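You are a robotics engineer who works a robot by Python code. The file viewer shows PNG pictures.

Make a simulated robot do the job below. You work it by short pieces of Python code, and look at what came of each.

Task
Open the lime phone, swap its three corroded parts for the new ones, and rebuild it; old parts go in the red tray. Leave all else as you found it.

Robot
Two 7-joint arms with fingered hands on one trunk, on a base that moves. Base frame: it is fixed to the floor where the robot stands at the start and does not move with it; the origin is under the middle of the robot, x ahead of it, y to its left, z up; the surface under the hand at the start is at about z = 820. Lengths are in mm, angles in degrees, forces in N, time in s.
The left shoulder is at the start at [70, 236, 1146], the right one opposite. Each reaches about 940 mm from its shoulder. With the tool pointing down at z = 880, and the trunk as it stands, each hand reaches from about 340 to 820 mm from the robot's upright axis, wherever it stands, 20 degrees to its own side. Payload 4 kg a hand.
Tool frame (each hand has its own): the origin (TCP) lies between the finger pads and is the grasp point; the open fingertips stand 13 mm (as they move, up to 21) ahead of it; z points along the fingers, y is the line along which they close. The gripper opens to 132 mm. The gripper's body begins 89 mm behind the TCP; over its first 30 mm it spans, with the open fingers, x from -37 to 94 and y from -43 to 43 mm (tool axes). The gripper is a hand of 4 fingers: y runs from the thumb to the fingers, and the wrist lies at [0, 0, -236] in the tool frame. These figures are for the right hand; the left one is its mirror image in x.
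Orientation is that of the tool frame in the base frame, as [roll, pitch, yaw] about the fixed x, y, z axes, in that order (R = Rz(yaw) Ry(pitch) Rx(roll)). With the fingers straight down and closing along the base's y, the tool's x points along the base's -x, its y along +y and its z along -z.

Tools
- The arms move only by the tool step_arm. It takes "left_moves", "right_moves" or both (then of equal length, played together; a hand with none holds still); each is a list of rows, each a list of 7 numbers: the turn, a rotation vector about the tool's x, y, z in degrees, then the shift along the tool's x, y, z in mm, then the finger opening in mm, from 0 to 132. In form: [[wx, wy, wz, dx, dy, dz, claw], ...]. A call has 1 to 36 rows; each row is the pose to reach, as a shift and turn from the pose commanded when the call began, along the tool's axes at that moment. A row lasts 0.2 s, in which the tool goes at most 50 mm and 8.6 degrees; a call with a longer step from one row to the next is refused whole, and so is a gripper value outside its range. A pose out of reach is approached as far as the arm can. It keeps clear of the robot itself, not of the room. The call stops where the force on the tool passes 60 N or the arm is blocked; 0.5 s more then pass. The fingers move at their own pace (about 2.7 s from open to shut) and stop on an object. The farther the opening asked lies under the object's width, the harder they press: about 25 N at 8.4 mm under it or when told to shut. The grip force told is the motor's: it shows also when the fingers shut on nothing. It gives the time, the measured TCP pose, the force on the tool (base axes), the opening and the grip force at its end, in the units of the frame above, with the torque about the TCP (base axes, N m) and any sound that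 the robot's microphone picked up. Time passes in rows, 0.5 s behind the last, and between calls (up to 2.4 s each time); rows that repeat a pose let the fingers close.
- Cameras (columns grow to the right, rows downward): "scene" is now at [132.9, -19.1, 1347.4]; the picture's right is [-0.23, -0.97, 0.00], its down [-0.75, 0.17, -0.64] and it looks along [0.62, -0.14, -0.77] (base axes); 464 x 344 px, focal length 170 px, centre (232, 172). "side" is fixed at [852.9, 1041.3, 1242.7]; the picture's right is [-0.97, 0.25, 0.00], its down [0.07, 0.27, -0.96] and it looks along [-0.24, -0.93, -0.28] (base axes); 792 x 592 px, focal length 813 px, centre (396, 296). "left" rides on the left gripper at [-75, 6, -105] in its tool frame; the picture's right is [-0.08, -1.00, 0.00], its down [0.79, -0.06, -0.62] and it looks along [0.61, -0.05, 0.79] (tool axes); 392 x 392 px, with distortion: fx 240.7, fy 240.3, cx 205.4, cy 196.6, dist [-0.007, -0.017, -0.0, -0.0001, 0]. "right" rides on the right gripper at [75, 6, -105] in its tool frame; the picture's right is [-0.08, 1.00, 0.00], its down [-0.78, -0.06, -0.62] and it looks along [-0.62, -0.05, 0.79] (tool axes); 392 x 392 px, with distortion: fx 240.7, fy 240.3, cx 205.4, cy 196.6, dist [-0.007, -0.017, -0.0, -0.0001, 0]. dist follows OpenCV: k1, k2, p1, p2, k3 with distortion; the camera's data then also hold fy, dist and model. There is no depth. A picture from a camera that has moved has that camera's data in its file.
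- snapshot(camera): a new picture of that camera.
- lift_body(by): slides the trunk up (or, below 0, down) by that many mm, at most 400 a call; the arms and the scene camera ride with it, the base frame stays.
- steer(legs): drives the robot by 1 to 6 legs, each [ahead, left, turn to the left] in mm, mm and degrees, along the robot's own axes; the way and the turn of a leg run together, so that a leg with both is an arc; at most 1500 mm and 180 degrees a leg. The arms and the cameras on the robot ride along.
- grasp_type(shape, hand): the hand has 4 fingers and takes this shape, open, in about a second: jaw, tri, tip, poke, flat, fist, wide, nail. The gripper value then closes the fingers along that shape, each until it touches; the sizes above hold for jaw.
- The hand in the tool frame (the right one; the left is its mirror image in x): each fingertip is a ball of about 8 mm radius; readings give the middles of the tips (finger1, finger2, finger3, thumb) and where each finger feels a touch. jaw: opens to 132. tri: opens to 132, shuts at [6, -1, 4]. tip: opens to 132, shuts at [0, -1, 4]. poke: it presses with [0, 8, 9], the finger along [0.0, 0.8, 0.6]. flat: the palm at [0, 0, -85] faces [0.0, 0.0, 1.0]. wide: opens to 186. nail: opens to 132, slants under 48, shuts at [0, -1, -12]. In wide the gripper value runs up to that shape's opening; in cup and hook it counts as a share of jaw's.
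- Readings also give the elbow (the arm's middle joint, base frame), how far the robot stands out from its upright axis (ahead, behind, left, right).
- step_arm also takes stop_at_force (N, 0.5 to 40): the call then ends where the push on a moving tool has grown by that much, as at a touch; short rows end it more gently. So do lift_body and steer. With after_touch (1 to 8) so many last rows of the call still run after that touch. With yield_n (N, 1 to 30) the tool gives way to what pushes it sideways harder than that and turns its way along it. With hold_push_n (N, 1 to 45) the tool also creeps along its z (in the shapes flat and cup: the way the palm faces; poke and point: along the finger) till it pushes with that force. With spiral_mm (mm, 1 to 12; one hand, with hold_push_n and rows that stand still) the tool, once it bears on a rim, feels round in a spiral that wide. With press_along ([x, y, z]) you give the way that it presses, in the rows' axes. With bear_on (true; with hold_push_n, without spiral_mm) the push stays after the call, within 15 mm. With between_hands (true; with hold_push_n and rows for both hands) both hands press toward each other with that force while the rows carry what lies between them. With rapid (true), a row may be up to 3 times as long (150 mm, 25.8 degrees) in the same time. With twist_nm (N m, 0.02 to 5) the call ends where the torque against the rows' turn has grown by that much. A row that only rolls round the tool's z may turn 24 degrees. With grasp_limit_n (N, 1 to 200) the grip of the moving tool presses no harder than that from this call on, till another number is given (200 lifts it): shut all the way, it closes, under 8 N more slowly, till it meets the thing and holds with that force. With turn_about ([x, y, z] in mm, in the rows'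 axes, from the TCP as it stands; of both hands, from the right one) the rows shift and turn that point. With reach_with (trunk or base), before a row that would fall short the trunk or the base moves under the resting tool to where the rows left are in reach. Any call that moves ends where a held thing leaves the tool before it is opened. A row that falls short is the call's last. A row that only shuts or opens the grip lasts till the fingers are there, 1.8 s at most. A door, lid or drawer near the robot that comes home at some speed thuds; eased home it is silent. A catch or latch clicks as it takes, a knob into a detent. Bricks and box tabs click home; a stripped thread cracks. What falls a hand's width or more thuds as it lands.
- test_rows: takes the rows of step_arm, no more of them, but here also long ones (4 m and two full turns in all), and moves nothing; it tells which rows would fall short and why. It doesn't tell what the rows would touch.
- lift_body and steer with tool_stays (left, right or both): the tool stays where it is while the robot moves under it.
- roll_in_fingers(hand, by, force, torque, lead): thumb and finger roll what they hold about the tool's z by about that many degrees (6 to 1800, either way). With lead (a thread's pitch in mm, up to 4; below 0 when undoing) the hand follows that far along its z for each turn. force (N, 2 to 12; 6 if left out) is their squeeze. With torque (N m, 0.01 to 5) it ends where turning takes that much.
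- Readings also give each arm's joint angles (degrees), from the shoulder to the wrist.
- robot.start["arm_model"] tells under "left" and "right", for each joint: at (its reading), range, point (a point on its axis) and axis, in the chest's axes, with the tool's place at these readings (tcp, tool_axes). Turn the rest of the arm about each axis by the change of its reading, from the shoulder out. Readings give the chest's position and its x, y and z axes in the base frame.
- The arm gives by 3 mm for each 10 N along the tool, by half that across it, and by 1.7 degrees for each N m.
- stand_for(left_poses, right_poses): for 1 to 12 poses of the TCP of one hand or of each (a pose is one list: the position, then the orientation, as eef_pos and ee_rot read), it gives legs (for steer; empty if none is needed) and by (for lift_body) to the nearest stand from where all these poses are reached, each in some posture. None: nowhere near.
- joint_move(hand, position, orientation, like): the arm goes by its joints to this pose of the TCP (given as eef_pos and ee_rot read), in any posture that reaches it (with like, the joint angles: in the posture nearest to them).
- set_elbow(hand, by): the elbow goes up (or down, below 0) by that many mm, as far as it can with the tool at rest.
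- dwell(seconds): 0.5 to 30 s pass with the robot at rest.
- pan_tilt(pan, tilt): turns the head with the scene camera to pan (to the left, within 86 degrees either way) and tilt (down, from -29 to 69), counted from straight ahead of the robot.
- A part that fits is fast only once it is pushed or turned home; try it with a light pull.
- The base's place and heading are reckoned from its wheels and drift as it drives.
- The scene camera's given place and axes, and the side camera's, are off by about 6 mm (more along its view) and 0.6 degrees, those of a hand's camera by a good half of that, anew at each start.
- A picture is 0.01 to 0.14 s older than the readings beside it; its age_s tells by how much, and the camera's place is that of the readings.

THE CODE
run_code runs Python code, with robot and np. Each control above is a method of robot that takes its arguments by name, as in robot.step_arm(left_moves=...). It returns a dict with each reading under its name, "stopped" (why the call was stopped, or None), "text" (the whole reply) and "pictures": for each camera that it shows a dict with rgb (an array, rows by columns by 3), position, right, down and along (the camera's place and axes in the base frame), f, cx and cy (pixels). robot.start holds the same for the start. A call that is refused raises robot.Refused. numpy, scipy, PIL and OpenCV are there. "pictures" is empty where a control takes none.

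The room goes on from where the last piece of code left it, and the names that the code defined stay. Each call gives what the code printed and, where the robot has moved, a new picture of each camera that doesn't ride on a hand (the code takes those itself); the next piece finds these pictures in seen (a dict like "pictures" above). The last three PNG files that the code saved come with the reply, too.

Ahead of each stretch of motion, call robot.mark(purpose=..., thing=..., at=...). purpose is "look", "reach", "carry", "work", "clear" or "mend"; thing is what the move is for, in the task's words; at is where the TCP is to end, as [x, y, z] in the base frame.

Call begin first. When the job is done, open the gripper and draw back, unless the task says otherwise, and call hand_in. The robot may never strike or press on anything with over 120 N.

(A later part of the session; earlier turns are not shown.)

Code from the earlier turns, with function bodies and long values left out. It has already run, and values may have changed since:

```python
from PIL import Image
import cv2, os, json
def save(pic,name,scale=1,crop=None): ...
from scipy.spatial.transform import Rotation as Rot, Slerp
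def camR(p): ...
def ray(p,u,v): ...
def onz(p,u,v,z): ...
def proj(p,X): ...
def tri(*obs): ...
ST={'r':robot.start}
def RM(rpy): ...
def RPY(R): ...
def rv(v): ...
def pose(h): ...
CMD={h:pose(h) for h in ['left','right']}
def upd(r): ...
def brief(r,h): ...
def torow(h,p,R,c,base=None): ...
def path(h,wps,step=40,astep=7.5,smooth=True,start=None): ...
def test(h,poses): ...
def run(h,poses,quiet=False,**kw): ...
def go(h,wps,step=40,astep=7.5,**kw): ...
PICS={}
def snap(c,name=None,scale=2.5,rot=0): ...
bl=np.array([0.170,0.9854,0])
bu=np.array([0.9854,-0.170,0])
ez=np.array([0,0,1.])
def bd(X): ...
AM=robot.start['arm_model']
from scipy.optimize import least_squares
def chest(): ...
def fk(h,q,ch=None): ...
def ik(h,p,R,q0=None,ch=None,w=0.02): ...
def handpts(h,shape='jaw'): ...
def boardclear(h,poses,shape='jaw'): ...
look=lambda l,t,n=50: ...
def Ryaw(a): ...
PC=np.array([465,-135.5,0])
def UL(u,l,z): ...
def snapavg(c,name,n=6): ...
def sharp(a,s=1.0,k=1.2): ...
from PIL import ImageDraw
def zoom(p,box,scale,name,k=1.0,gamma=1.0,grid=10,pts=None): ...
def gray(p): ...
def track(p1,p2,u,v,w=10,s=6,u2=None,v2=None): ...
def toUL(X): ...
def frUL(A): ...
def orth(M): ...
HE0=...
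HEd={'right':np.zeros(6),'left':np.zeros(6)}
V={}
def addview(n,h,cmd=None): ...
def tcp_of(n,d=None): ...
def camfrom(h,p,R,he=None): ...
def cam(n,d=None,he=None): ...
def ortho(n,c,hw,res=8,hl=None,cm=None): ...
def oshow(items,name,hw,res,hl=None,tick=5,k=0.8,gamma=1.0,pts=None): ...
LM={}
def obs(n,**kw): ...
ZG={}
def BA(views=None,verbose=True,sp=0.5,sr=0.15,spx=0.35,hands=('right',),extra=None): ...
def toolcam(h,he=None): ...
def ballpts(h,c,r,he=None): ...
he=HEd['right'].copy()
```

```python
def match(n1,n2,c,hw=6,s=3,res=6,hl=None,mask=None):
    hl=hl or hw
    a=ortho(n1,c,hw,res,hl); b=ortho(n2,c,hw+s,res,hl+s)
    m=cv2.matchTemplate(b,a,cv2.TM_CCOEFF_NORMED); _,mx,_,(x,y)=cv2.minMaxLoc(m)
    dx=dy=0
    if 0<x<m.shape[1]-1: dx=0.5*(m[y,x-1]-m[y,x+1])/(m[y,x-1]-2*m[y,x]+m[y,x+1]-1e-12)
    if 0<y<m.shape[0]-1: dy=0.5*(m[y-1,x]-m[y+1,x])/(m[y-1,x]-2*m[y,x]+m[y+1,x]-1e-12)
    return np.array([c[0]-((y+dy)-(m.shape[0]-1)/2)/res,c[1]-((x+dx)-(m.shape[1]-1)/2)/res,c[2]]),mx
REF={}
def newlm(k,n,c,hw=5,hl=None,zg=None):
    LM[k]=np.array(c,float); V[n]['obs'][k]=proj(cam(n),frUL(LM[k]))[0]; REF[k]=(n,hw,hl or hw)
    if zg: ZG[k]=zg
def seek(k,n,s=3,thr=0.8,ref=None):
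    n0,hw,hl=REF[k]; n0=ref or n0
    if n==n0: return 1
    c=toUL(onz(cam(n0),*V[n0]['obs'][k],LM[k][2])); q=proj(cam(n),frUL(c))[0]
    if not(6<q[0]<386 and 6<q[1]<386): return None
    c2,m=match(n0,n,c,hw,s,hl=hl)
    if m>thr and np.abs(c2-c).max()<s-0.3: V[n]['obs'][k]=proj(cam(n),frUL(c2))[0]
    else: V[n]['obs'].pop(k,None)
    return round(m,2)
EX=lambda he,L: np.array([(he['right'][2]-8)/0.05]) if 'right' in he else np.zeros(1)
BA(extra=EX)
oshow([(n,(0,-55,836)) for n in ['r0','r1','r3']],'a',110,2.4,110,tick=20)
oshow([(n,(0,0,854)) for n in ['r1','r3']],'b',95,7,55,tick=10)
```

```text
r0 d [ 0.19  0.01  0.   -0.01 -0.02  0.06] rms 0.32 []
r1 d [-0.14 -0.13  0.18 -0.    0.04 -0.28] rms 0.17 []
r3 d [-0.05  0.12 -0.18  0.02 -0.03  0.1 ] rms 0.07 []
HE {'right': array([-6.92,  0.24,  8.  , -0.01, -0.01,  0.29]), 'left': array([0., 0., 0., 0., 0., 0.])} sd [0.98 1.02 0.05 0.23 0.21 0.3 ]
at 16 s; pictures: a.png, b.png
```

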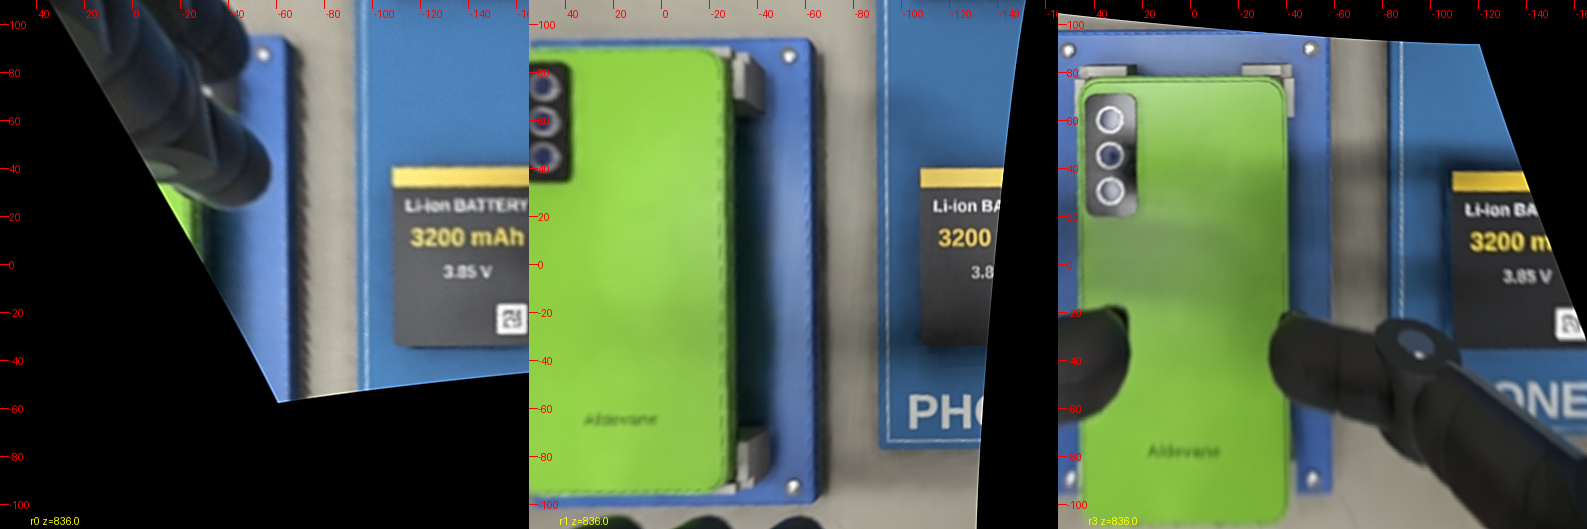

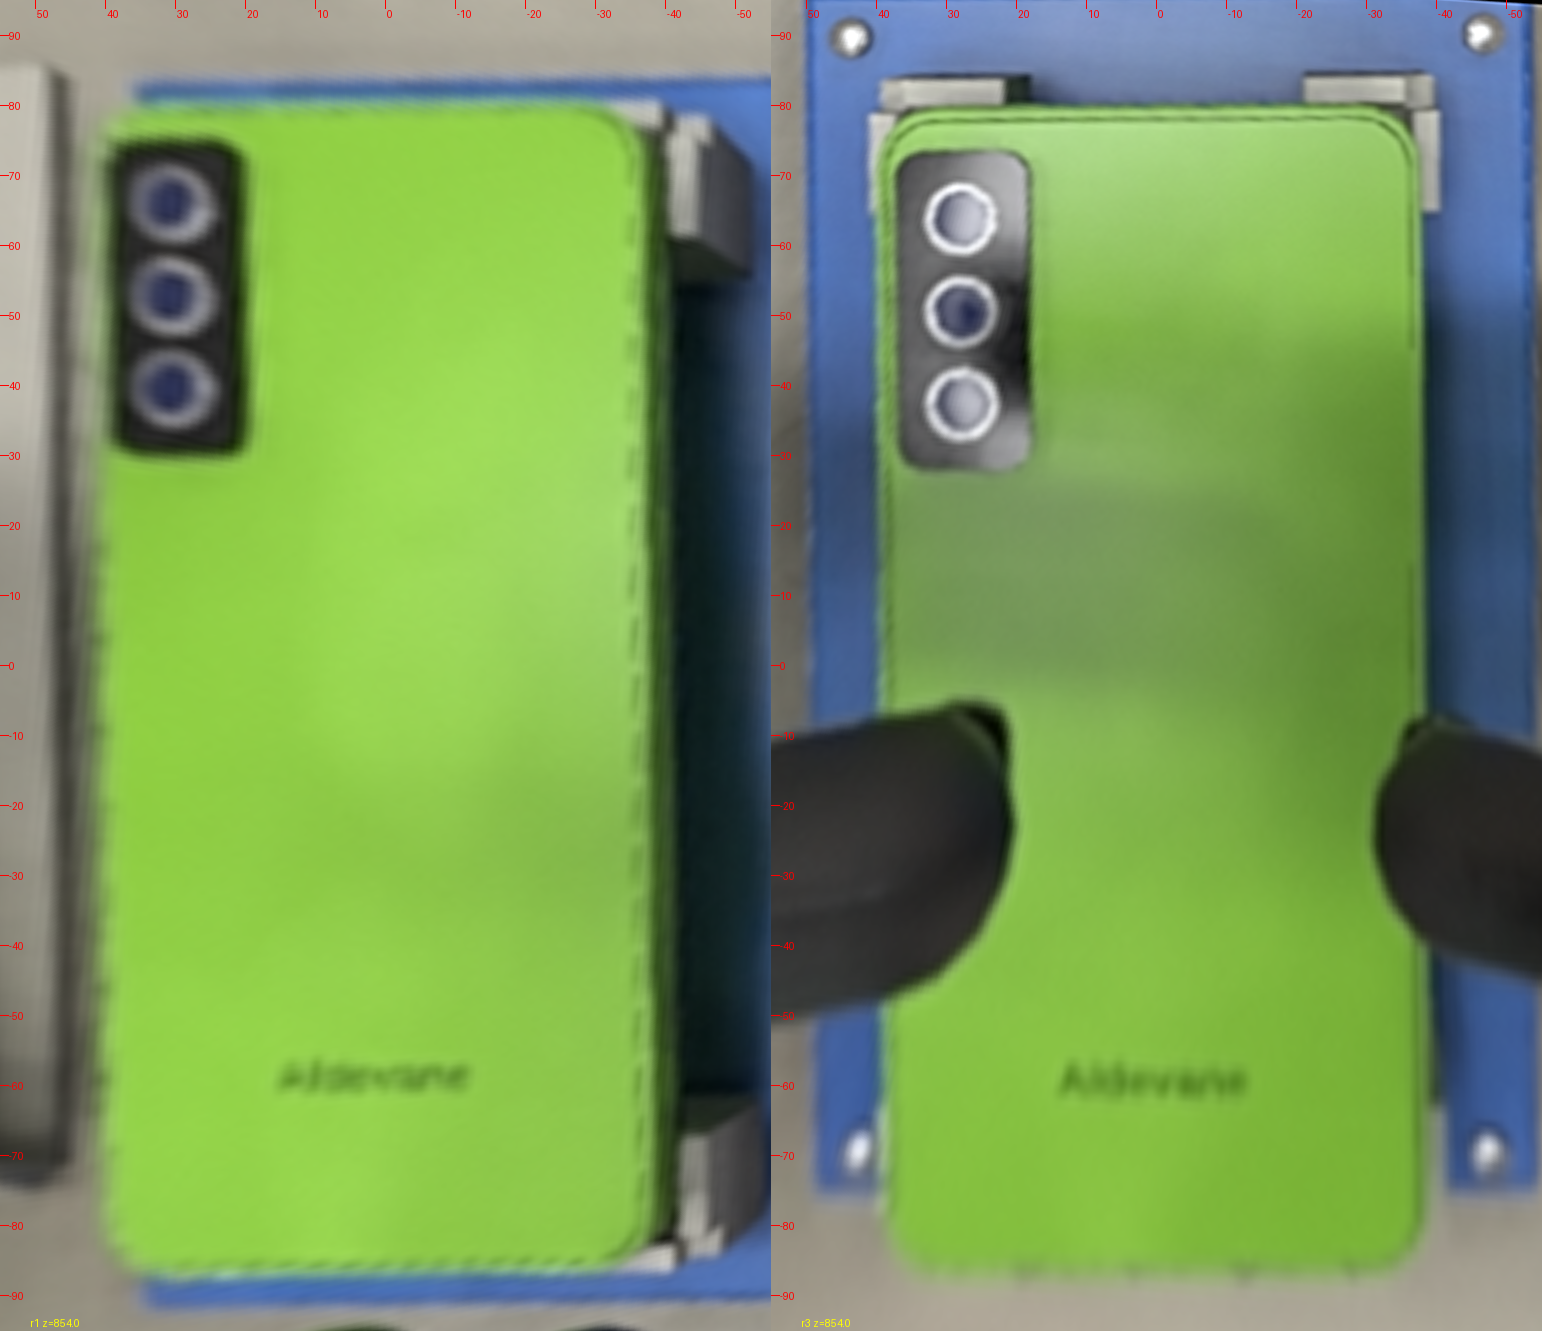

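```python
newlm('logo','r1',(-58.7,1.5,854.5),4,15); print(seek('logo','r3'),seek('logo','r2'))
newlm('b32','r1',(11,-122,837),6,8,'bat'); print([seek('b32',n) for n in ['r0','r3','r2']])
newlm('bLi','r1',(24,-121,837),4,8,'bat'); print([seek('bLi',n) for n in ['r0','r3','r2']])
newlm('bY','r1',(36,-108,837),6,5,'bat'); print([seek('bY',n) for n in ['r0','r3','r2']])
for n in V: V[n]['obs'].pop('bTL',None)
LM.pop('bTL')
for k in ['sTR','sBR','le1','le2','le3']:
    REF[k]=('r1',5,5); print(k,seek(k,'r2'))
BA(extra=EX)
for k in LM: print(k,LM[k])
oshow([(n,(50,25,856.6)) for n in ['r1','r3']],'b',35,16,22,tick=5)
```

```text
0.95 0.95
[0.92, 0.94, 1.0]
[0.9, 0.95, 0.99]
[0.98, 0.97, 1.0]
sTR 0.99
sBR 0.99
le1 0.95
le2 0.97
le3 0.97
r0 d [ 0.27  0.04 -0.   -0.01 -0.03 -0.06] rms 0.10 []
r1 d [ 0.15 -0.12  0.01 -0.01  0.06 -0.34] rms 0.08 []
r2 d [-0.37 -0.11  0.22 -0.01 -0.06  0.05] rms 0.10 []
r3 d [-0.06  0.19 -0.23  0.05 -0.02  0.21] rms 0.10 []
HE {'right': array([-5.9 ,  1.75,  8.  ,  0.34, -0.05,  0.43]), 'left': array([0., 0., 0., 0., 0., 0.])} sd [0.88 0.77 0.05 0.18 0.19 0.28]
sTR [ 90.53 -51.5  829.57]
sBR [-95.57 -52.76 829.57]
le1 [ 65.28  26.95 856.55]
le2 [ 52.28  26.91 856.55]
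le3 [ 39.22  26.74 856.55]
sTL [ 90.08  53.68 829.57]
sBL [-95.96  52.76 829.57]
logo [-58.33   0.44 854.62]
b32 [  10.82 -122.87  836.37]
bLi [  23.87 -121.9   836.37]
bY [  35.97 -108.87  836.37]
at 16 s; pictures: b.png
```

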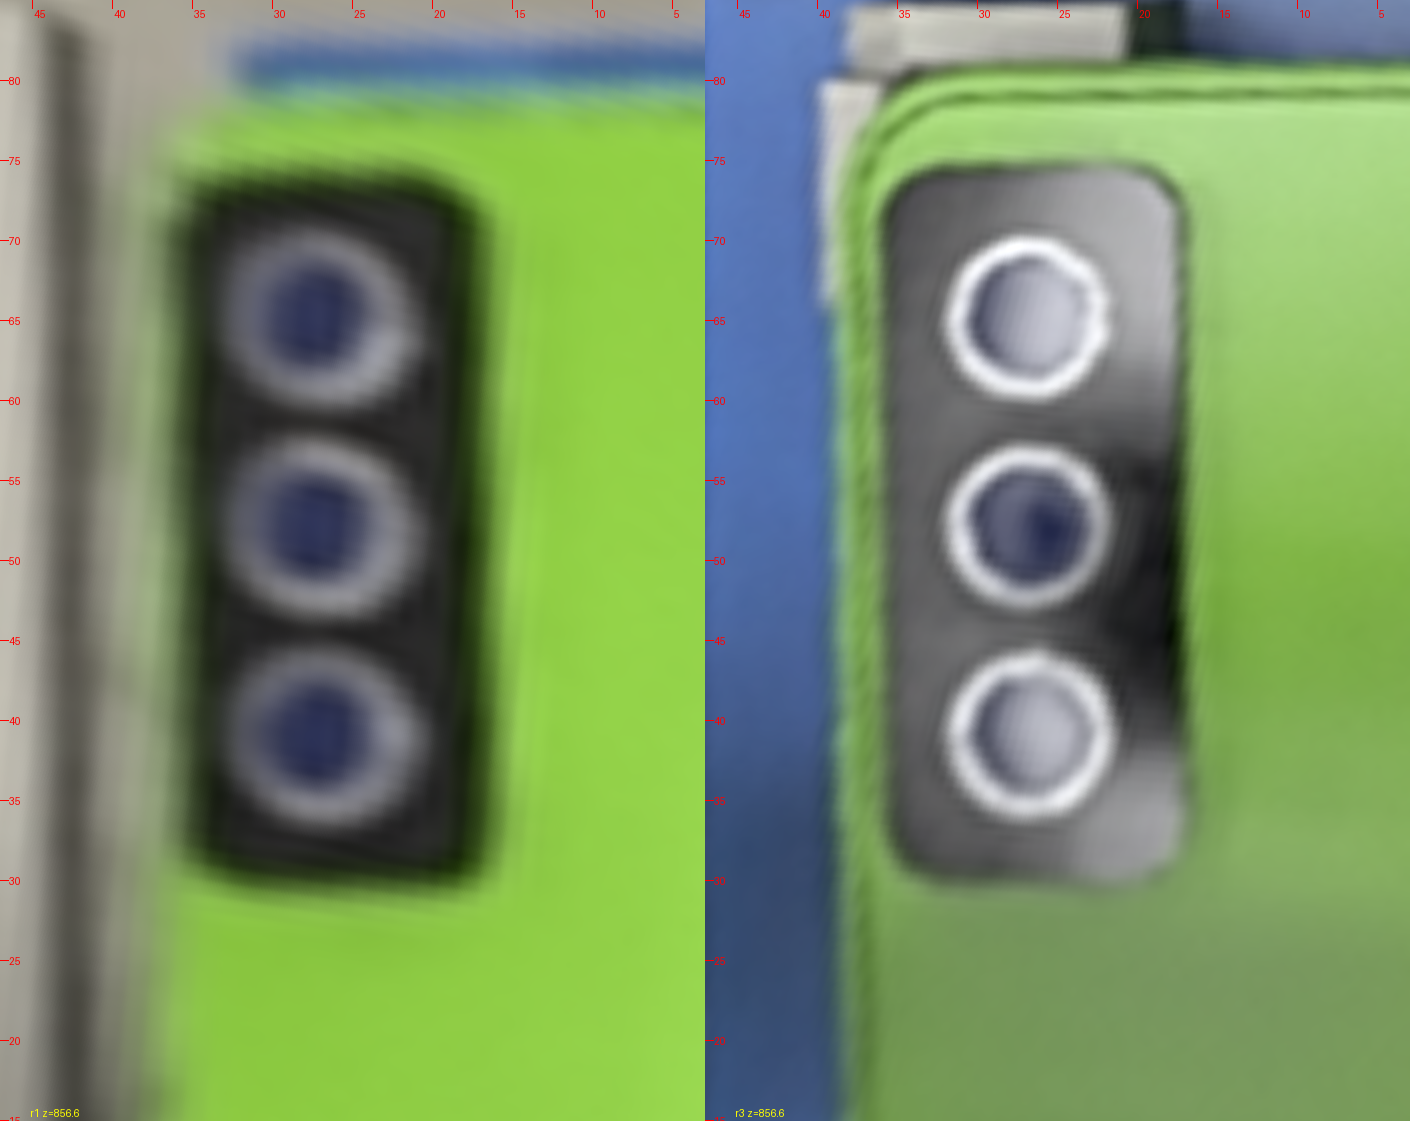

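```python
c=cam('r1')
print('board corner',toUL(onz(c,291,238.5,820)),'plate',toUL(onz(c,130,246.5,821)),'support',toUL(onz(c,155,286,821)),toUL(onz(c,271,279,821)))
print('mailer corner',toUL(onz(c,75,241,820)))
def toolx(h,u,v,x):
    o,d=ray(toolcam(h),u,v); return o+d*(x-o[0])/d[0]
print('thumb dist joint',toolx('right',95,194,10),'mid',toolx('right',18,250,11),'finger dist',toolx('right',307,187,9))
print('top corner',toUL(np.array([547.4,-64.4,1080])), 'left tcp',toUL(pose('left')[0]))
print(ST['r']['text'])
```

```text
board corner [-87.64  86.83 820.  ] plate [104.41  83.27 821.  ] support [ 93.24 170.43 821.  ] [-70.3  166.93 821.  ]
mailer corner [168.1   69.16 820.  ]
thumb dist joint [ 10.   -45.86 -14.52] mid [ 11.   -61.02 -45.32] finger dist [  9.    43.37 -18.02]
top corner [  69.11   84.07 1080.  ] left tcp [-43.22 167.58 986.2 ]
t: 16.4
left_eef_pos: [450.9, 37.0, 986.2]
left_ee_rot: [-180.0, -22.2, -9.7]
left_contact_force: [0.0, 0.4, 0.3]
left_moment: [-0.02, 0.0, -0.02]
left_width: 131.6
left_gripper_force: 0.2
left_shape: jaw
left_fingertips: [[-22.7, 74.2, 5.2], [-0.2, 73.9, 5.2], [23.0, 74.6, 5.1], [-0.1, -76.0, 4.2]]
left_joint angles: [133.8, 19.9, -107.5, 129.3, -66.1, 8.5, 99.6]
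left_elbow: [322.0, 325.3, 1372.1]
right_eef_pos: [488.2, -151.6, 906.0]
right_ee_rot: [-180.0, 0.3, -9.6]
right_contact_force: [0.1, -0.4, 0.3]
right_moment: [-0.02, 0.0, -0.01]
right_width: 33.3
right_gripper_force: 3.9
right_shape: nail
right_fingertips: [[22.5, 99.3, -9.0], [-0.1, 21.7, -12.2], [-23.2, 99.0, -9.3], [0.1, -23.2, -12.7]]
right_joint angles: [-65.3, 146.6, 71.5, 111.7, -78.3, 17.5, -93.7]
right_elbow: [353.7, -401.2, 1263.4]
right joints allow a turn about the tool's z of: [260.0, -70.0]
trunk travel left (down, up): [-625.0, 315.0]
robot x, y, heading: [-0.9, -0.1, -0.1]
stands out: [587.0, 288.0, 399.0, 476.0]
chest position: [3.3, -0.8, 1145.9]
chest axes: [[1.0, 0.0, -0.0034], [0.0, 1.0, 0.0005], [0.0034, -0.0005, 1.0]]
head pan, tilt: [-13.0, 50.2]
at 16 s; pictures: none, as the robot has not moved
```

```python
for nm,(u,l,z),a in [('lens',(52,27,853),180),('mid',(0,0,853),180),('spk',(-70,25,850),180),('spkC',(-70,25,850),90),('brC',(35,0,850),90),('mid hi',(0,0,900),180),('mat far',(170,-150,835),180),('mat far2',(170,-450,835),180),('mat near',(-40,-450,835),180),('mat n2',(0,-140,835),180),('mat n3',(0,-350,835),90)]:
    p=UL(u,l,z); R=Ryaw(a)
    pp=path('right',[(p,R,28)],step=100,astep=20)
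    q,e=ik('right',p,R)
    print(nm,test('right',pp).split('\n')[0],q.round(),round(e,1))
```

```text
lens right hand would fall short: row 1 (row 1: joint 1, 2 at its end (1 is at the shoulder); short by 66.0 mm and 0.0 degrees; another posture of the arm reaches the last pose; with reach_with the robot looks for a place from which the rows are in reach) [-65. 146.  61. 111. -62.  13. -94.] 38.6
mid right hand would fall short: row 1 (row 1: joint 1, 2 at its end (1 is at the shoulder); short by 40.0 mm and 0.0 degrees; another posture of the arm reaches the last pose; with reach_with the robot looks for a place from which the rows are in reach) [-65. 146.  62. 118. -66.  12. -88.] 14.7
spk right hand would fall short: row 2, 3 (row 2: joint 1, 2 at its end (1 is at the shoulder); short by 58.0 mm and 0.0 degrees; another posture of the arm reaches the last pose; with reach_with the robot looks for a place from which the rows are in reach) [-65. 146.  65. 130. -64.   8. -76.] 26.1
spkC right hand would fall short: row 2, 3, 4, 5, 6 (row 2: joint 1, 2 at its end (1 is at the shoulder); short by 5.0 mm and 3.0 degrees; another posture of the arm reaches the last pose; with reach_with the robot looks for a place from which the rows are in reach) [-65. 146.  65. 130. -64.   8.  14.] 26.1
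brC right hand would fall short: row 2, 3, 4, 5, 6 (row 2: joint 1, 2 at its end (1 is at the shoulder); short by 5.0 mm and 6.0 degrees; another posture of the arm reaches the last pose; with reach_with the robot looks for a place from which the rows are in reach) [-65. 146.  60. 113. -64.  13.  -4.] 20.8
mid hi every row is in reach [-65. 146.  71. 117. -75.  16. -89.] 6.9
mat far every row is in reach [ -65.  146.   44.   83.  -61.   24. -124.] 1.6
mat far2 every row is in reach [ -64.  130.   29.   57.  -63.   35. -164.] 0.0
mat near every row is in reach [ -10.  127.  -30.  111.  -40.   21. -146.] 0.0
mat n2 every row is in reach [ -65.  127.   58.  122.  -73.    7. -104.] 0.0
mat n3 every row is in reach [-47.  99.  42. 111. -83.   4. -52.] 0.0
at 16 s; pictures: scene, side
```

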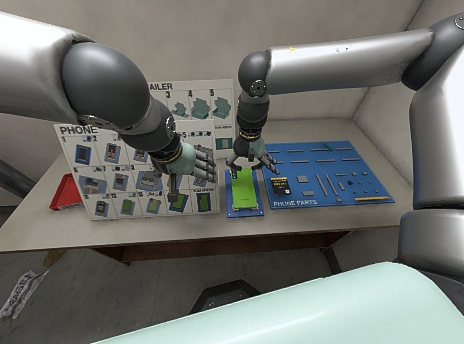

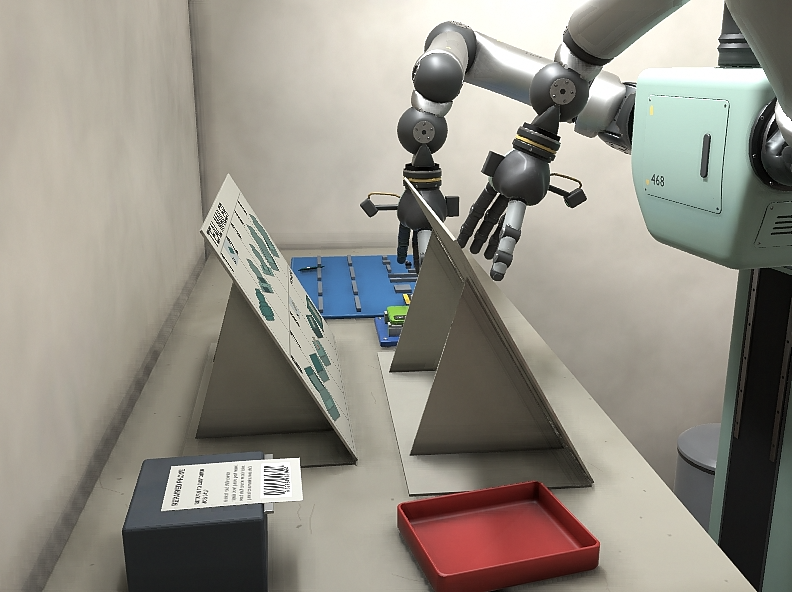

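```python
def margin_ik(h,p,R,q0,ch=None):
    rg=np.array(AM[h]['range'])
    def f(q):
        a,B,_=fk(h,q,ch); m=np.minimum(q-rg[:,0],rg[:,1]-q)
        return np.r_[(a-p),np.degrees(Rot.from_matrix(B@R.T).as_rotvec())*4,0.1*np.maximum(0,25-m)**2/10,0.002*(q-q0)]
    s=least_squares(f,np.array(q0,float)); q=s.x
    return q,np.minimum(q-rg[:,0],rg[:,1]-q).min()
tests=[('lens',(52,27,853),180),('spk',(-70,25,850),180),('spkC',(-70,25,850),90),('hi',(0,0,910),180),('far1',(170,-150,835),180),('far3',(200,-400,835),90),('near',(-20,-420,835),180),('bat',(0,-140,835),180)]
c0,C0=chest()
for br,q0 in [('now',[-55,140,60,112,-65,15,-90]),('nat',[120,35,-105,112,-70,15,-90])]:
  for dx,dy,dz in [(0,0,0),(0,0,-80),(0,0,80),(0,0,160),(0,80,0),(0,130,0),(0,100,-80)]:
    out=[]
    for nm,(u,l,z),a in tests:
        q,m=margin_ik('right',UL(u,l,z),Ryaw(a),q0,(c0+[dx,dy,dz],C0)); out.append(int(m))
    print(br,(dx,dy,dz),out)
```

```text
now (0, 0, 0) [-8, -6, -6, -2, 0, 5, 24, 12]
now (0, 0, -80) [-7, -4, -4, -2, 1, 7, 22, 14]
now (0, 0, 80) [-11, -10, -10, -4, -4, -3, 26, 5]
now (0, 0, 160) [-15, -15, -15, -8, -12, -15, 15, -4]
now (0, 80, 0) [0, 4, 4, 7, 3, 0, -7, 21]
now (0, 130, 0) [4, 11, 11, 12, 5, -8, -9, 24]
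now (0, 100, -80) [3, 9, 9, 7, 5, 3, 15, 19]
nat (0, 0, 0) [22, 17, 17, 22, 17, 11, 23, 16]
nat (0, 0, -80) [21, 16, 16, 21, 13, 4, -18, 14]
nat (0, 0, 80) [23, 21, 21, 22, 20, 17, 8, 19]
nat (0, 0, 160) [24, 24, 24, 23, 24, 23, 14, 24]
nat (0, 80, 0) [20, 13, 13, 18, 15, 0, 20, 11]
nat (0, 130, 0) [18, 12, 12, 15, 14, -15, -9, 9]
nat (0, 100, -80) [17, 11, 11, 15, 10, -10, -17, 5]
at 16 s; pictures: none, as the robot has not moved
```

```python
ch2=(c0+[0,0,100],C0)
for st in [(70,-380,930),(40,-400,930),(0,-400,930),(100,-400,950)]:
    qa,m=margin_ik('right',UL(*st),Ryaw(180),[-50,130,30,100,-65,15,-140],ch2)
    print(st,qa.round(),m.round())
    for en in [(25,-60,915),(60,-250,930),st]:
        qb,m=margin_ik('right',UL(*en),Ryaw(180),[120,35,-105,112,-70,15,-90],ch2)
        tr=np.array([toUL(fk('right',qa+(qb-qa)*s,ch2)[0]) for s in np.linspace(0,1,9)])
        print('   ',en,qb.round(),m.round(),tr.round().astype(int).tolist())
S2=robot.snapshot(camera='scene')['pictures']['scene']
zoom(S2,(250,135,405,215),9,'a',k=0.3)
```

```text
(70, -380, 930) [ -40.  119.   16.   96.  -60.   19. -145.] 24.0
    (25, -60, 915) [ 114.   36. -126.  114.  -63.    9.  -97.] 21.0 [[70, -380, 930], [25, -425, 917], [-6, -398, 876], [-14, -315, 838], [-10, -204, 826], [-10, -101, 839], [-15, -34, 860], [-9, -20, 882], [25, -60, 915]]
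    (60, -250, 930) [ 121.   61. -132.  107.  -72.   10. -128.] 12.0 [[70, -380, 930], [31, -443, 936], [-5, -452, 911], [-22, -414, 875], [-19, -349, 849], [-5, -280, 843], [12, -232, 855], [34, -220, 883], [60, -250, 930]]
    (70, -380, 930) [ 124.   71. -135.   93.  -77.   10. -152.] 7.0 [[70, -380, 930], [37, -460, 948], [-1, -493, 933], [-24, -484, 899], [-24, -446, 866], [-9, -399, 850], [16, -364, 855], [44, -355, 881], [70, -380, 930]]
(40, -400, 930) [ -30.  116.    6.  100.  -60.   18. -147.] 24.0
    (25, -60, 915) [ 114.   36. -126.  114.  -63.    9.  -97.] 21.0 [[40, -400, 930], [2, -415, 905], [-19, -371, 864], [-20, -283, 835], [-16, -179, 829], [-16, -88, 843], [-19, -31, 863], [-10, -22, 883], [25, -60, 915]]
    (60, -250, 930) [ 121.   61. -132.  107.  -72.   10. -128.] 12.0 [[40, -400, 930], [5, -438, 923], [-20, -430, 895], [-28, -386, 864], [-21, -324, 845], [-7, -264, 844], [11, -225, 858], [33, -219, 885], [60, -250, 930]]
    (40, -400, 930) [ 128.   78. -136.   97.  -80.    6. -154.] 4.0 [[40, -400, 930], [11, -459, 941], [-19, -482, 927], [-35, -473, 901], [-35, -444, 877], [-22, -410, 865], [-2, -385, 870], [21, -380, 891], [40, -400, 930]]
(0, -400, 930) [ -17.  114.   -6.  108.  -60.   15. -145.] 24.0
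    (25, -60, 915) [ 114.   36. -126.  114.  -63.    9.  -97.] 21.0 [[0, -400, 930], [-25, -388, 897], [-34, -330, 861], [-31, -244, 840], [-26, -152, 839], [-25, -76, 852], [-25, -31, 868], [-11, -26, 885], [25, -60, 915]]
    (60, -250, 930) [ 121.   61. -132.  107.  -72.   10. -128.] 12.0 [[0, -400, 930], [-24, -415, 913], [-38, -394, 886], [-37, -349, 861], [-27, -295, 848], [-12, -246, 849], [7, -218, 862], [31, -218, 888], [60, -250, 930]]
    (0, -400, 930) [ 132.   86. -135.  104.  -86.    2. -153.] -2.0 [[0, -400, 930], [-22, -442, 936], [-43, -458, 927], [-54, -452, 910], [-54, -433, 894], [-45, -410, 886], [-31, -393, 888], [-14, -388, 903], [1, -400, 929]]
(100, -400, 950) [ -42.  124.   16.   87.  -59.   26. -149.] 23.0
    (25, -60, 915) [ 114.   36. -126.  114.  -63.    9.  -97.] 21.0 [[100, -400, 950], [44, -462, 941], [2, -445, 892], [-11, -361, 842], [-5, -242, 821], [-2, -126, 832], [-7, -47, 856], [-5, -24, 880], [25, -60, 915]]
    (60, -250, 930) [ 121.   61. -132.  107.  -72.   10. -128.] 12.0 [[100, -400, 950], [50, -477, 962], [2, -495, 933], [-22, -458, 887], [-20, -386, 852], [-5, -306, 841], [13, -247, 853], [35, -226, 882], [60, -250, 930]]
    (100, -400, 950) [ 124.   66. -136.   83.  -77.   14. -157.] 7.0 [[100, -400, 950], [56, -498, 975], [5, -540, 954], [-24, -531, 908], [-24, -485, 864], [-2, -427, 842], [31, -384, 849], [68, -372, 884], [100, -400, 950]]
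at 16 s; pictures: a.png
```

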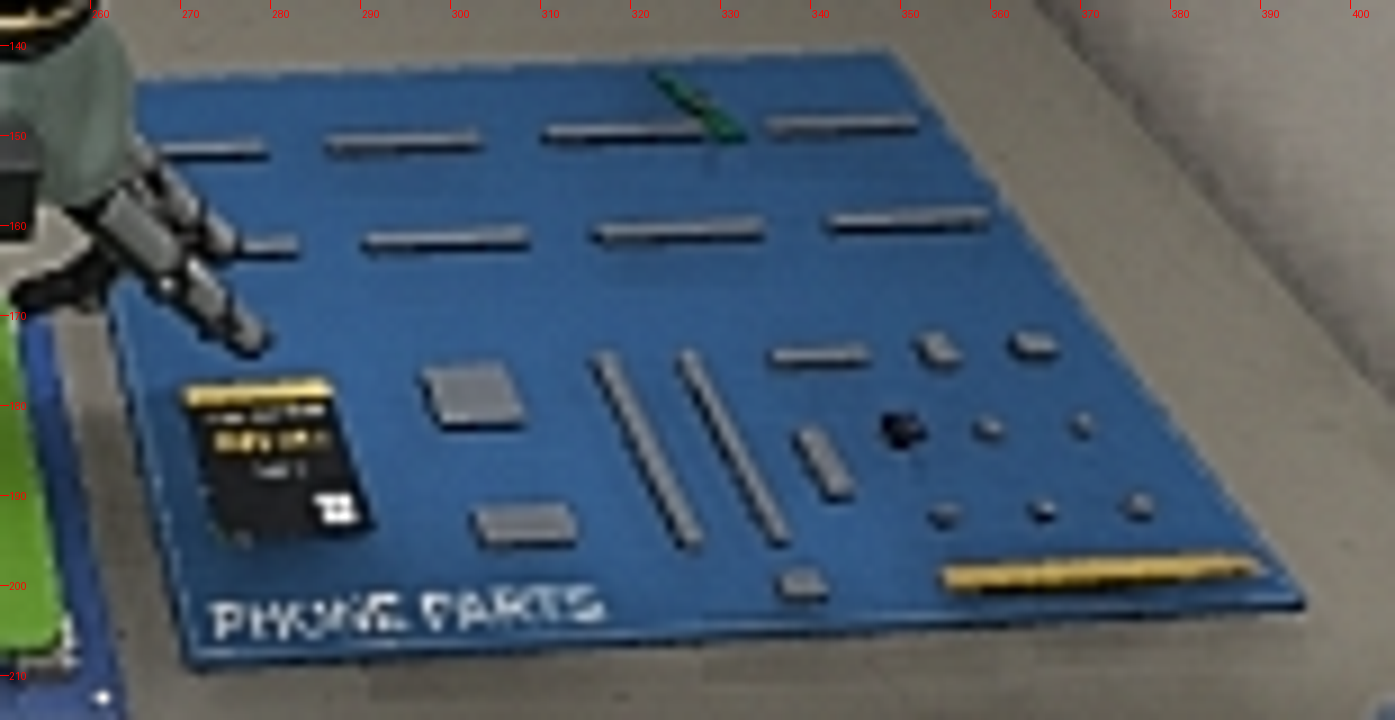

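```python
tgt=UL(55,-390,920)
pp=path('right',[(tgt,Ryaw(180),28)],step=45)
print(test('right',pp).split('\n')[0])
robot.mark(purpose='look',thing='new parts and rests on the mat',at=list(map(float,tgt)))
r=run('right',pp)
print(r['right_joint angles'],r['right_fingertips'])
def shot(h,n,k=6):
    snapavg(h,n,k); addview(n,h); V[n]['read']=pose(h); V[n]['w_']=ST['r'][h+'_width']; return n
shot('right','r4'); zoom('r4',(0,0,392,392),4,'a',grid=20)
```

```text
every row is in reach
right t 19.0 stop None pos [449.4, -529.1, 922.4] rot [-179.8, 0.3, -9.6] F [-0.6, -0.2, -0.2] M [0.02, -0.05, -0.01] w 27.8 g 0.1
    right joints allow a turn about the tool's z of: [320.0, -30.0]
[-20.8, 121.8, 7.6, 99.7, -68.8, 26.4, -147.6] [[22.5, 99.3, -9.0], [-0.1, 22.0, -11.3], [-23.2, 99.0, -9.3], [-0.3, -24.3, -12.2]]
at 19 s; pictures: scene, side, a.png
```

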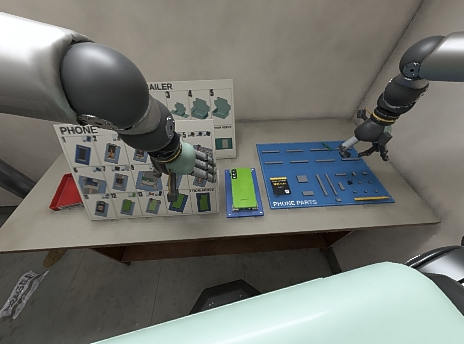

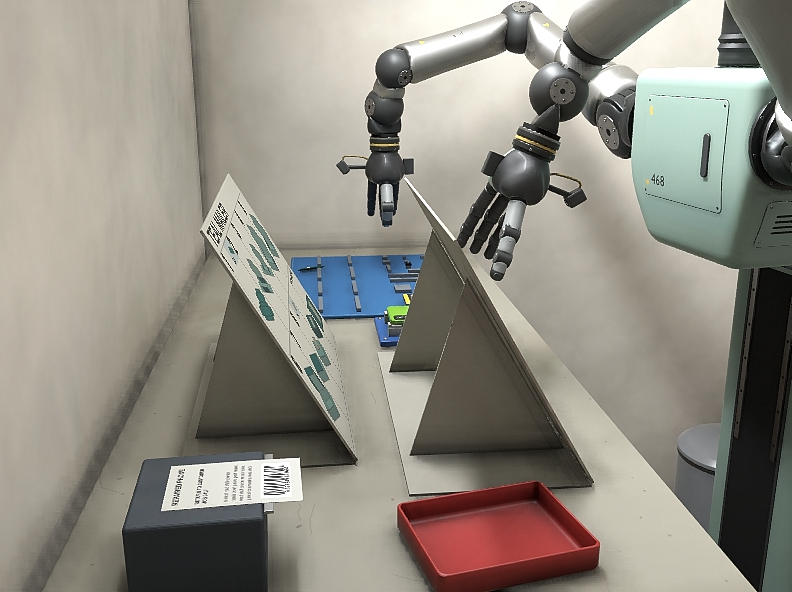

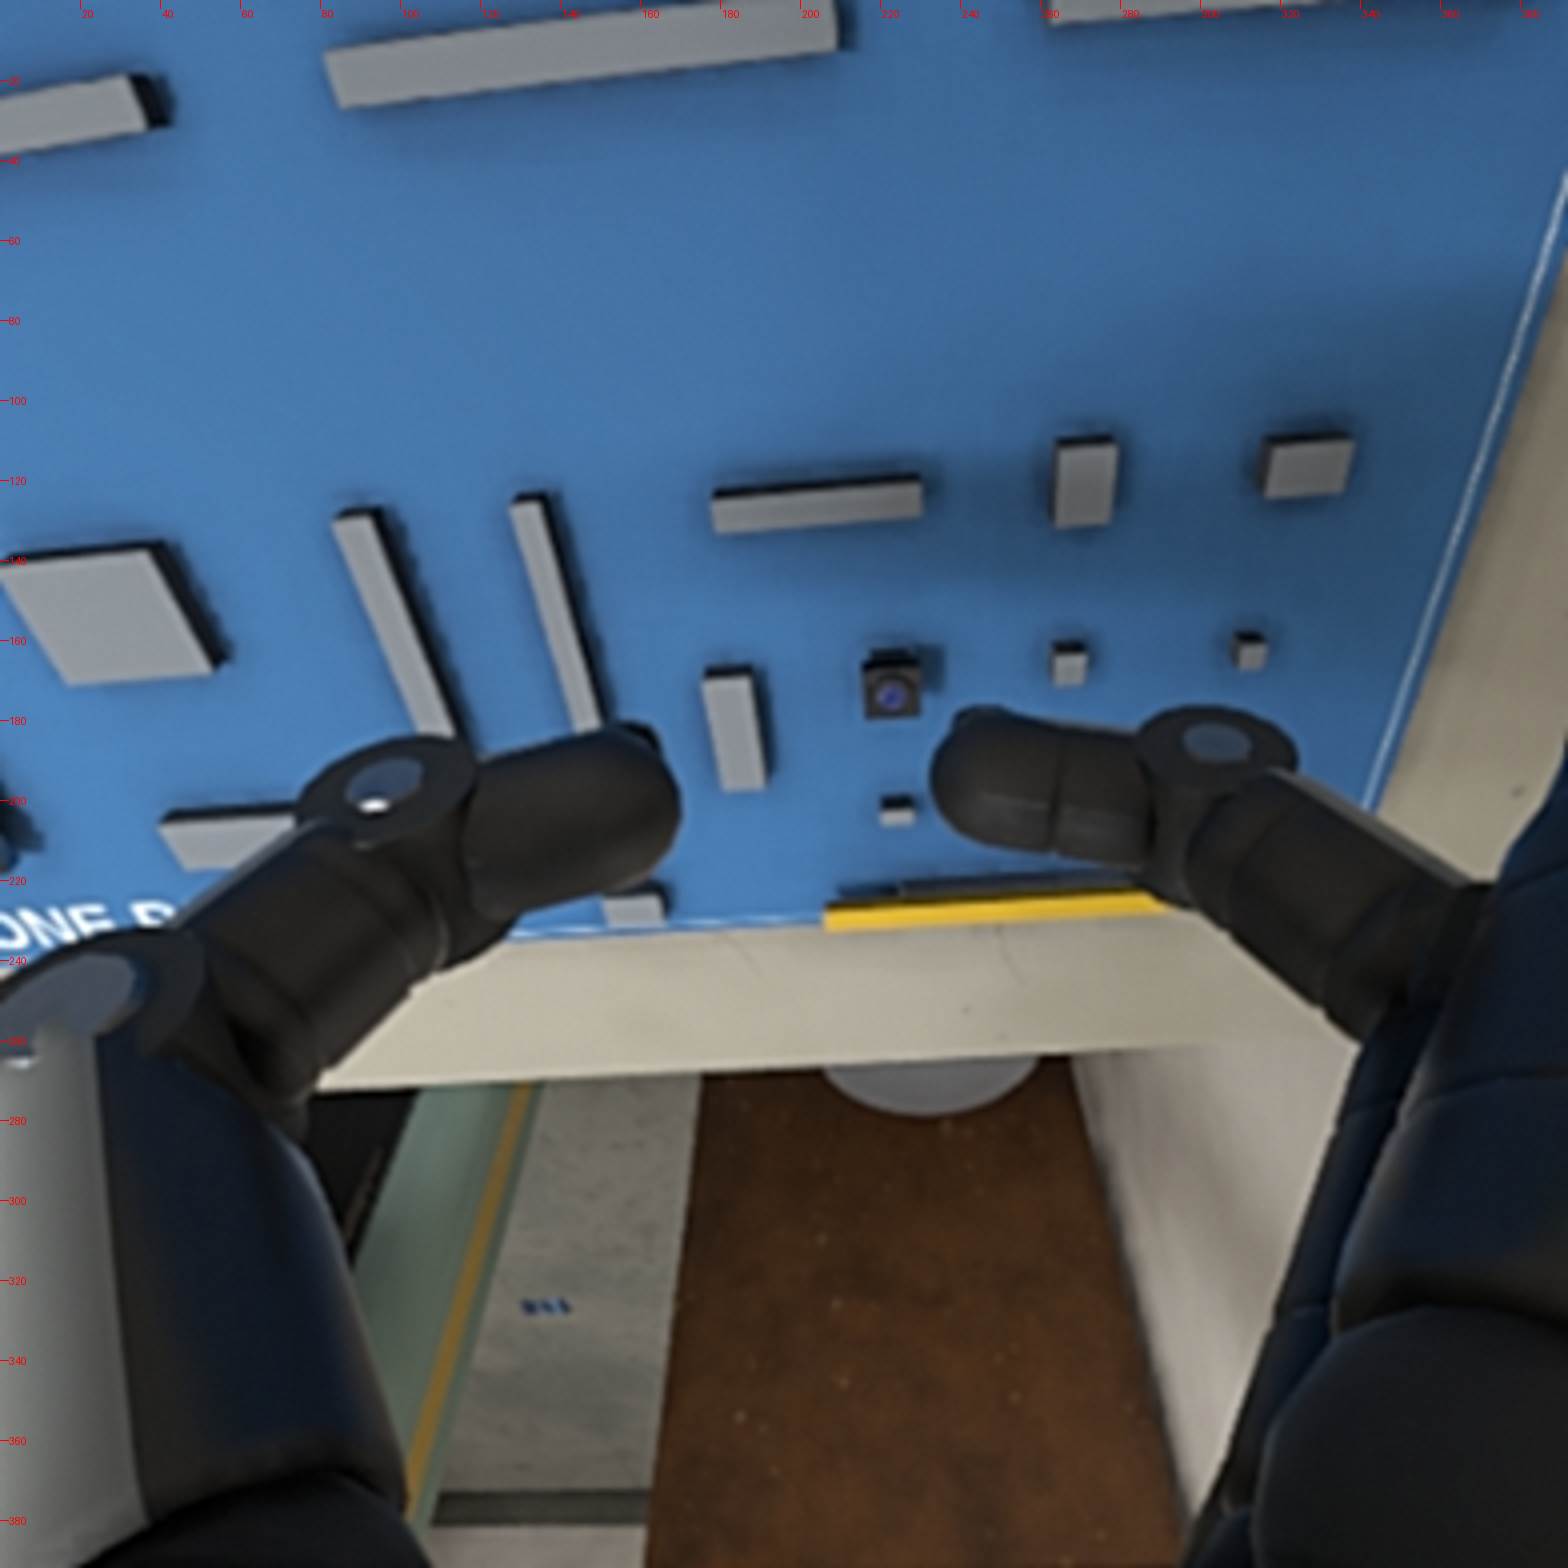

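```python
oshow([('r4',(25,-370,831))],'a',115,4.2,190,tick=10)
oshow([('r0',(110,-220,831))],'b',175,3.5,150,tick=10)
qa=np.array(ST['r']['right_joint angles'])
for lift in (100,130):
  ch2=(c0+[0,0,lift],C0)
  for en in [(25,-60,915),(40,-100,940),(40,-60,960)]:
    for q0 in ([120,35,-105,112,-70,15,-90],):
        qb,m=margin_ik('right',UL(*en),Ryaw(180),q0,ch2)
        tr=[fk('right',qa+(qb-qa)*s,ch2) for s in np.linspace(0,1,11)]
        print(lift,en,qb.round(),[toUL(t[0]).round().astype(int).tolist() for t in tr])
        hp=[toUL(handpts('right','nail')@t[1].T+t[0]) for t in tr]
        print('   lowest',[int(x[:,2].min()) for x in hp],'leftmost',[int(x[:,1].max()) for x in hp])
```

```text
100 (25, -60, 915) [ 114.   36. -126.  114.  -63.    9.  -97.] [[48, -389, 1025], [17, -416, 996], [-4, -402, 953], [-12, -354, 911], [-10, -281, 881], [-6, -199, 868], [-6, -123, 868], [-10, -64, 876], [-11, -32, 884], [-2, -31, 895], [25, -60, 915]]
   lowest [1012, 971, 914, 857, 816, 797, 796, 807, 827, 856, 901] leftmost [-304, -329, -317, -272, -202, -121, -43, 17, 52, 55, 25]
100 (40, -100, 940) [ 118.   42. -128.  113.  -65.   12. -103.] [[48, -389, 1025], [17, -417, 1001], [-4, -407, 962], [-12, -364, 922], [-9, -298, 893], [-4, -222, 880], [0, -151, 881], [0, -97, 889], [3, -69, 900], [15, -70, 914], [40, -100, 940]]
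   lowest [1012, 977, 924, 870, 830, 810, 809, 821, 843, 876, 926] leftmost [-304, -330, -322, -281, -218, -143, -71, -15, 15, 16, -14]
100 (40, -60, 960) [ 120.   35. -127.  112.  -64.   16.  -98.] [[48, -389, 1025], [18, -414, 1000], [-1, -398, 960], [-5, -346, 921], [-1, -272, 897], [5, -188, 890], [6, -112, 896], [3, -54, 908], [2, -25, 920], [12, -27, 934], [40, -60, 960]]
   lowest [1012, 973, 917, 864, 828, 814, 818, 835, 859, 893, 946] leftmost [-304, -327, -313, -265, -193, -111, -34, 25, 58, 58, 25]
130 (25, -60, 915) [ 109.   36. -125.  112.  -63.    6.  -98.] [[48, -389, 1055], [17, -418, 1024], [-5, -407, 978], [-15, -361, 932], [-14, -291, 898], [-11, -211, 880], [-10, -134, 877], [-13, -74, 881], [-13, -39, 888], [-3, -35, 896], [25, -60, 915]]
   lowest [1042, 1000, 940, 881, 837, 812, 807, 815, 832, 858, 901] leftmost [-304, -331, -322, -279, -211, -131, -53, 8, 45, 51, 25]
130 (40, -100, 940) [ 113.   42. -127.  112.  -64.    9. -104.] [[48, -389, 1055], [17, -419, 1029], [-5, -412, 987], [-14, -371, 945], [-13, -307, 912], [-8, -233, 895], [-4, -162, 891], [-3, -106, 895], [1, -75, 904], [13, -73, 917], [40, -100, 940]]
   lowest [1042, 1005, 951, 895, 852, 828, 822, 830, 849, 879, 926] leftmost [-304, -332, -326, -288, -226, -153, -81, -23, 9, 13, -14]
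130 (40, -60, 960) [ 116.   36. -126.  111.  -64.   12.  -98.] [[48, -389, 1055], [18, -416, 1027], [-2, -402, 985], [-9, -353, 943], [-5, -281, 915], [1, -198, 903], [2, -121, 905], [0, -63, 914], [0, -31, 924], [11, -30, 936], [40, -60, 960]]
   lowest [1042, 1002, 944, 888, 848, 830, 830, 843, 865, 896, 946] leftmost [-304, -329, -317, -272, -202, -120, -42, 18, 52, 55, 25]
at 19 s; pictures: a.png, b.png
```

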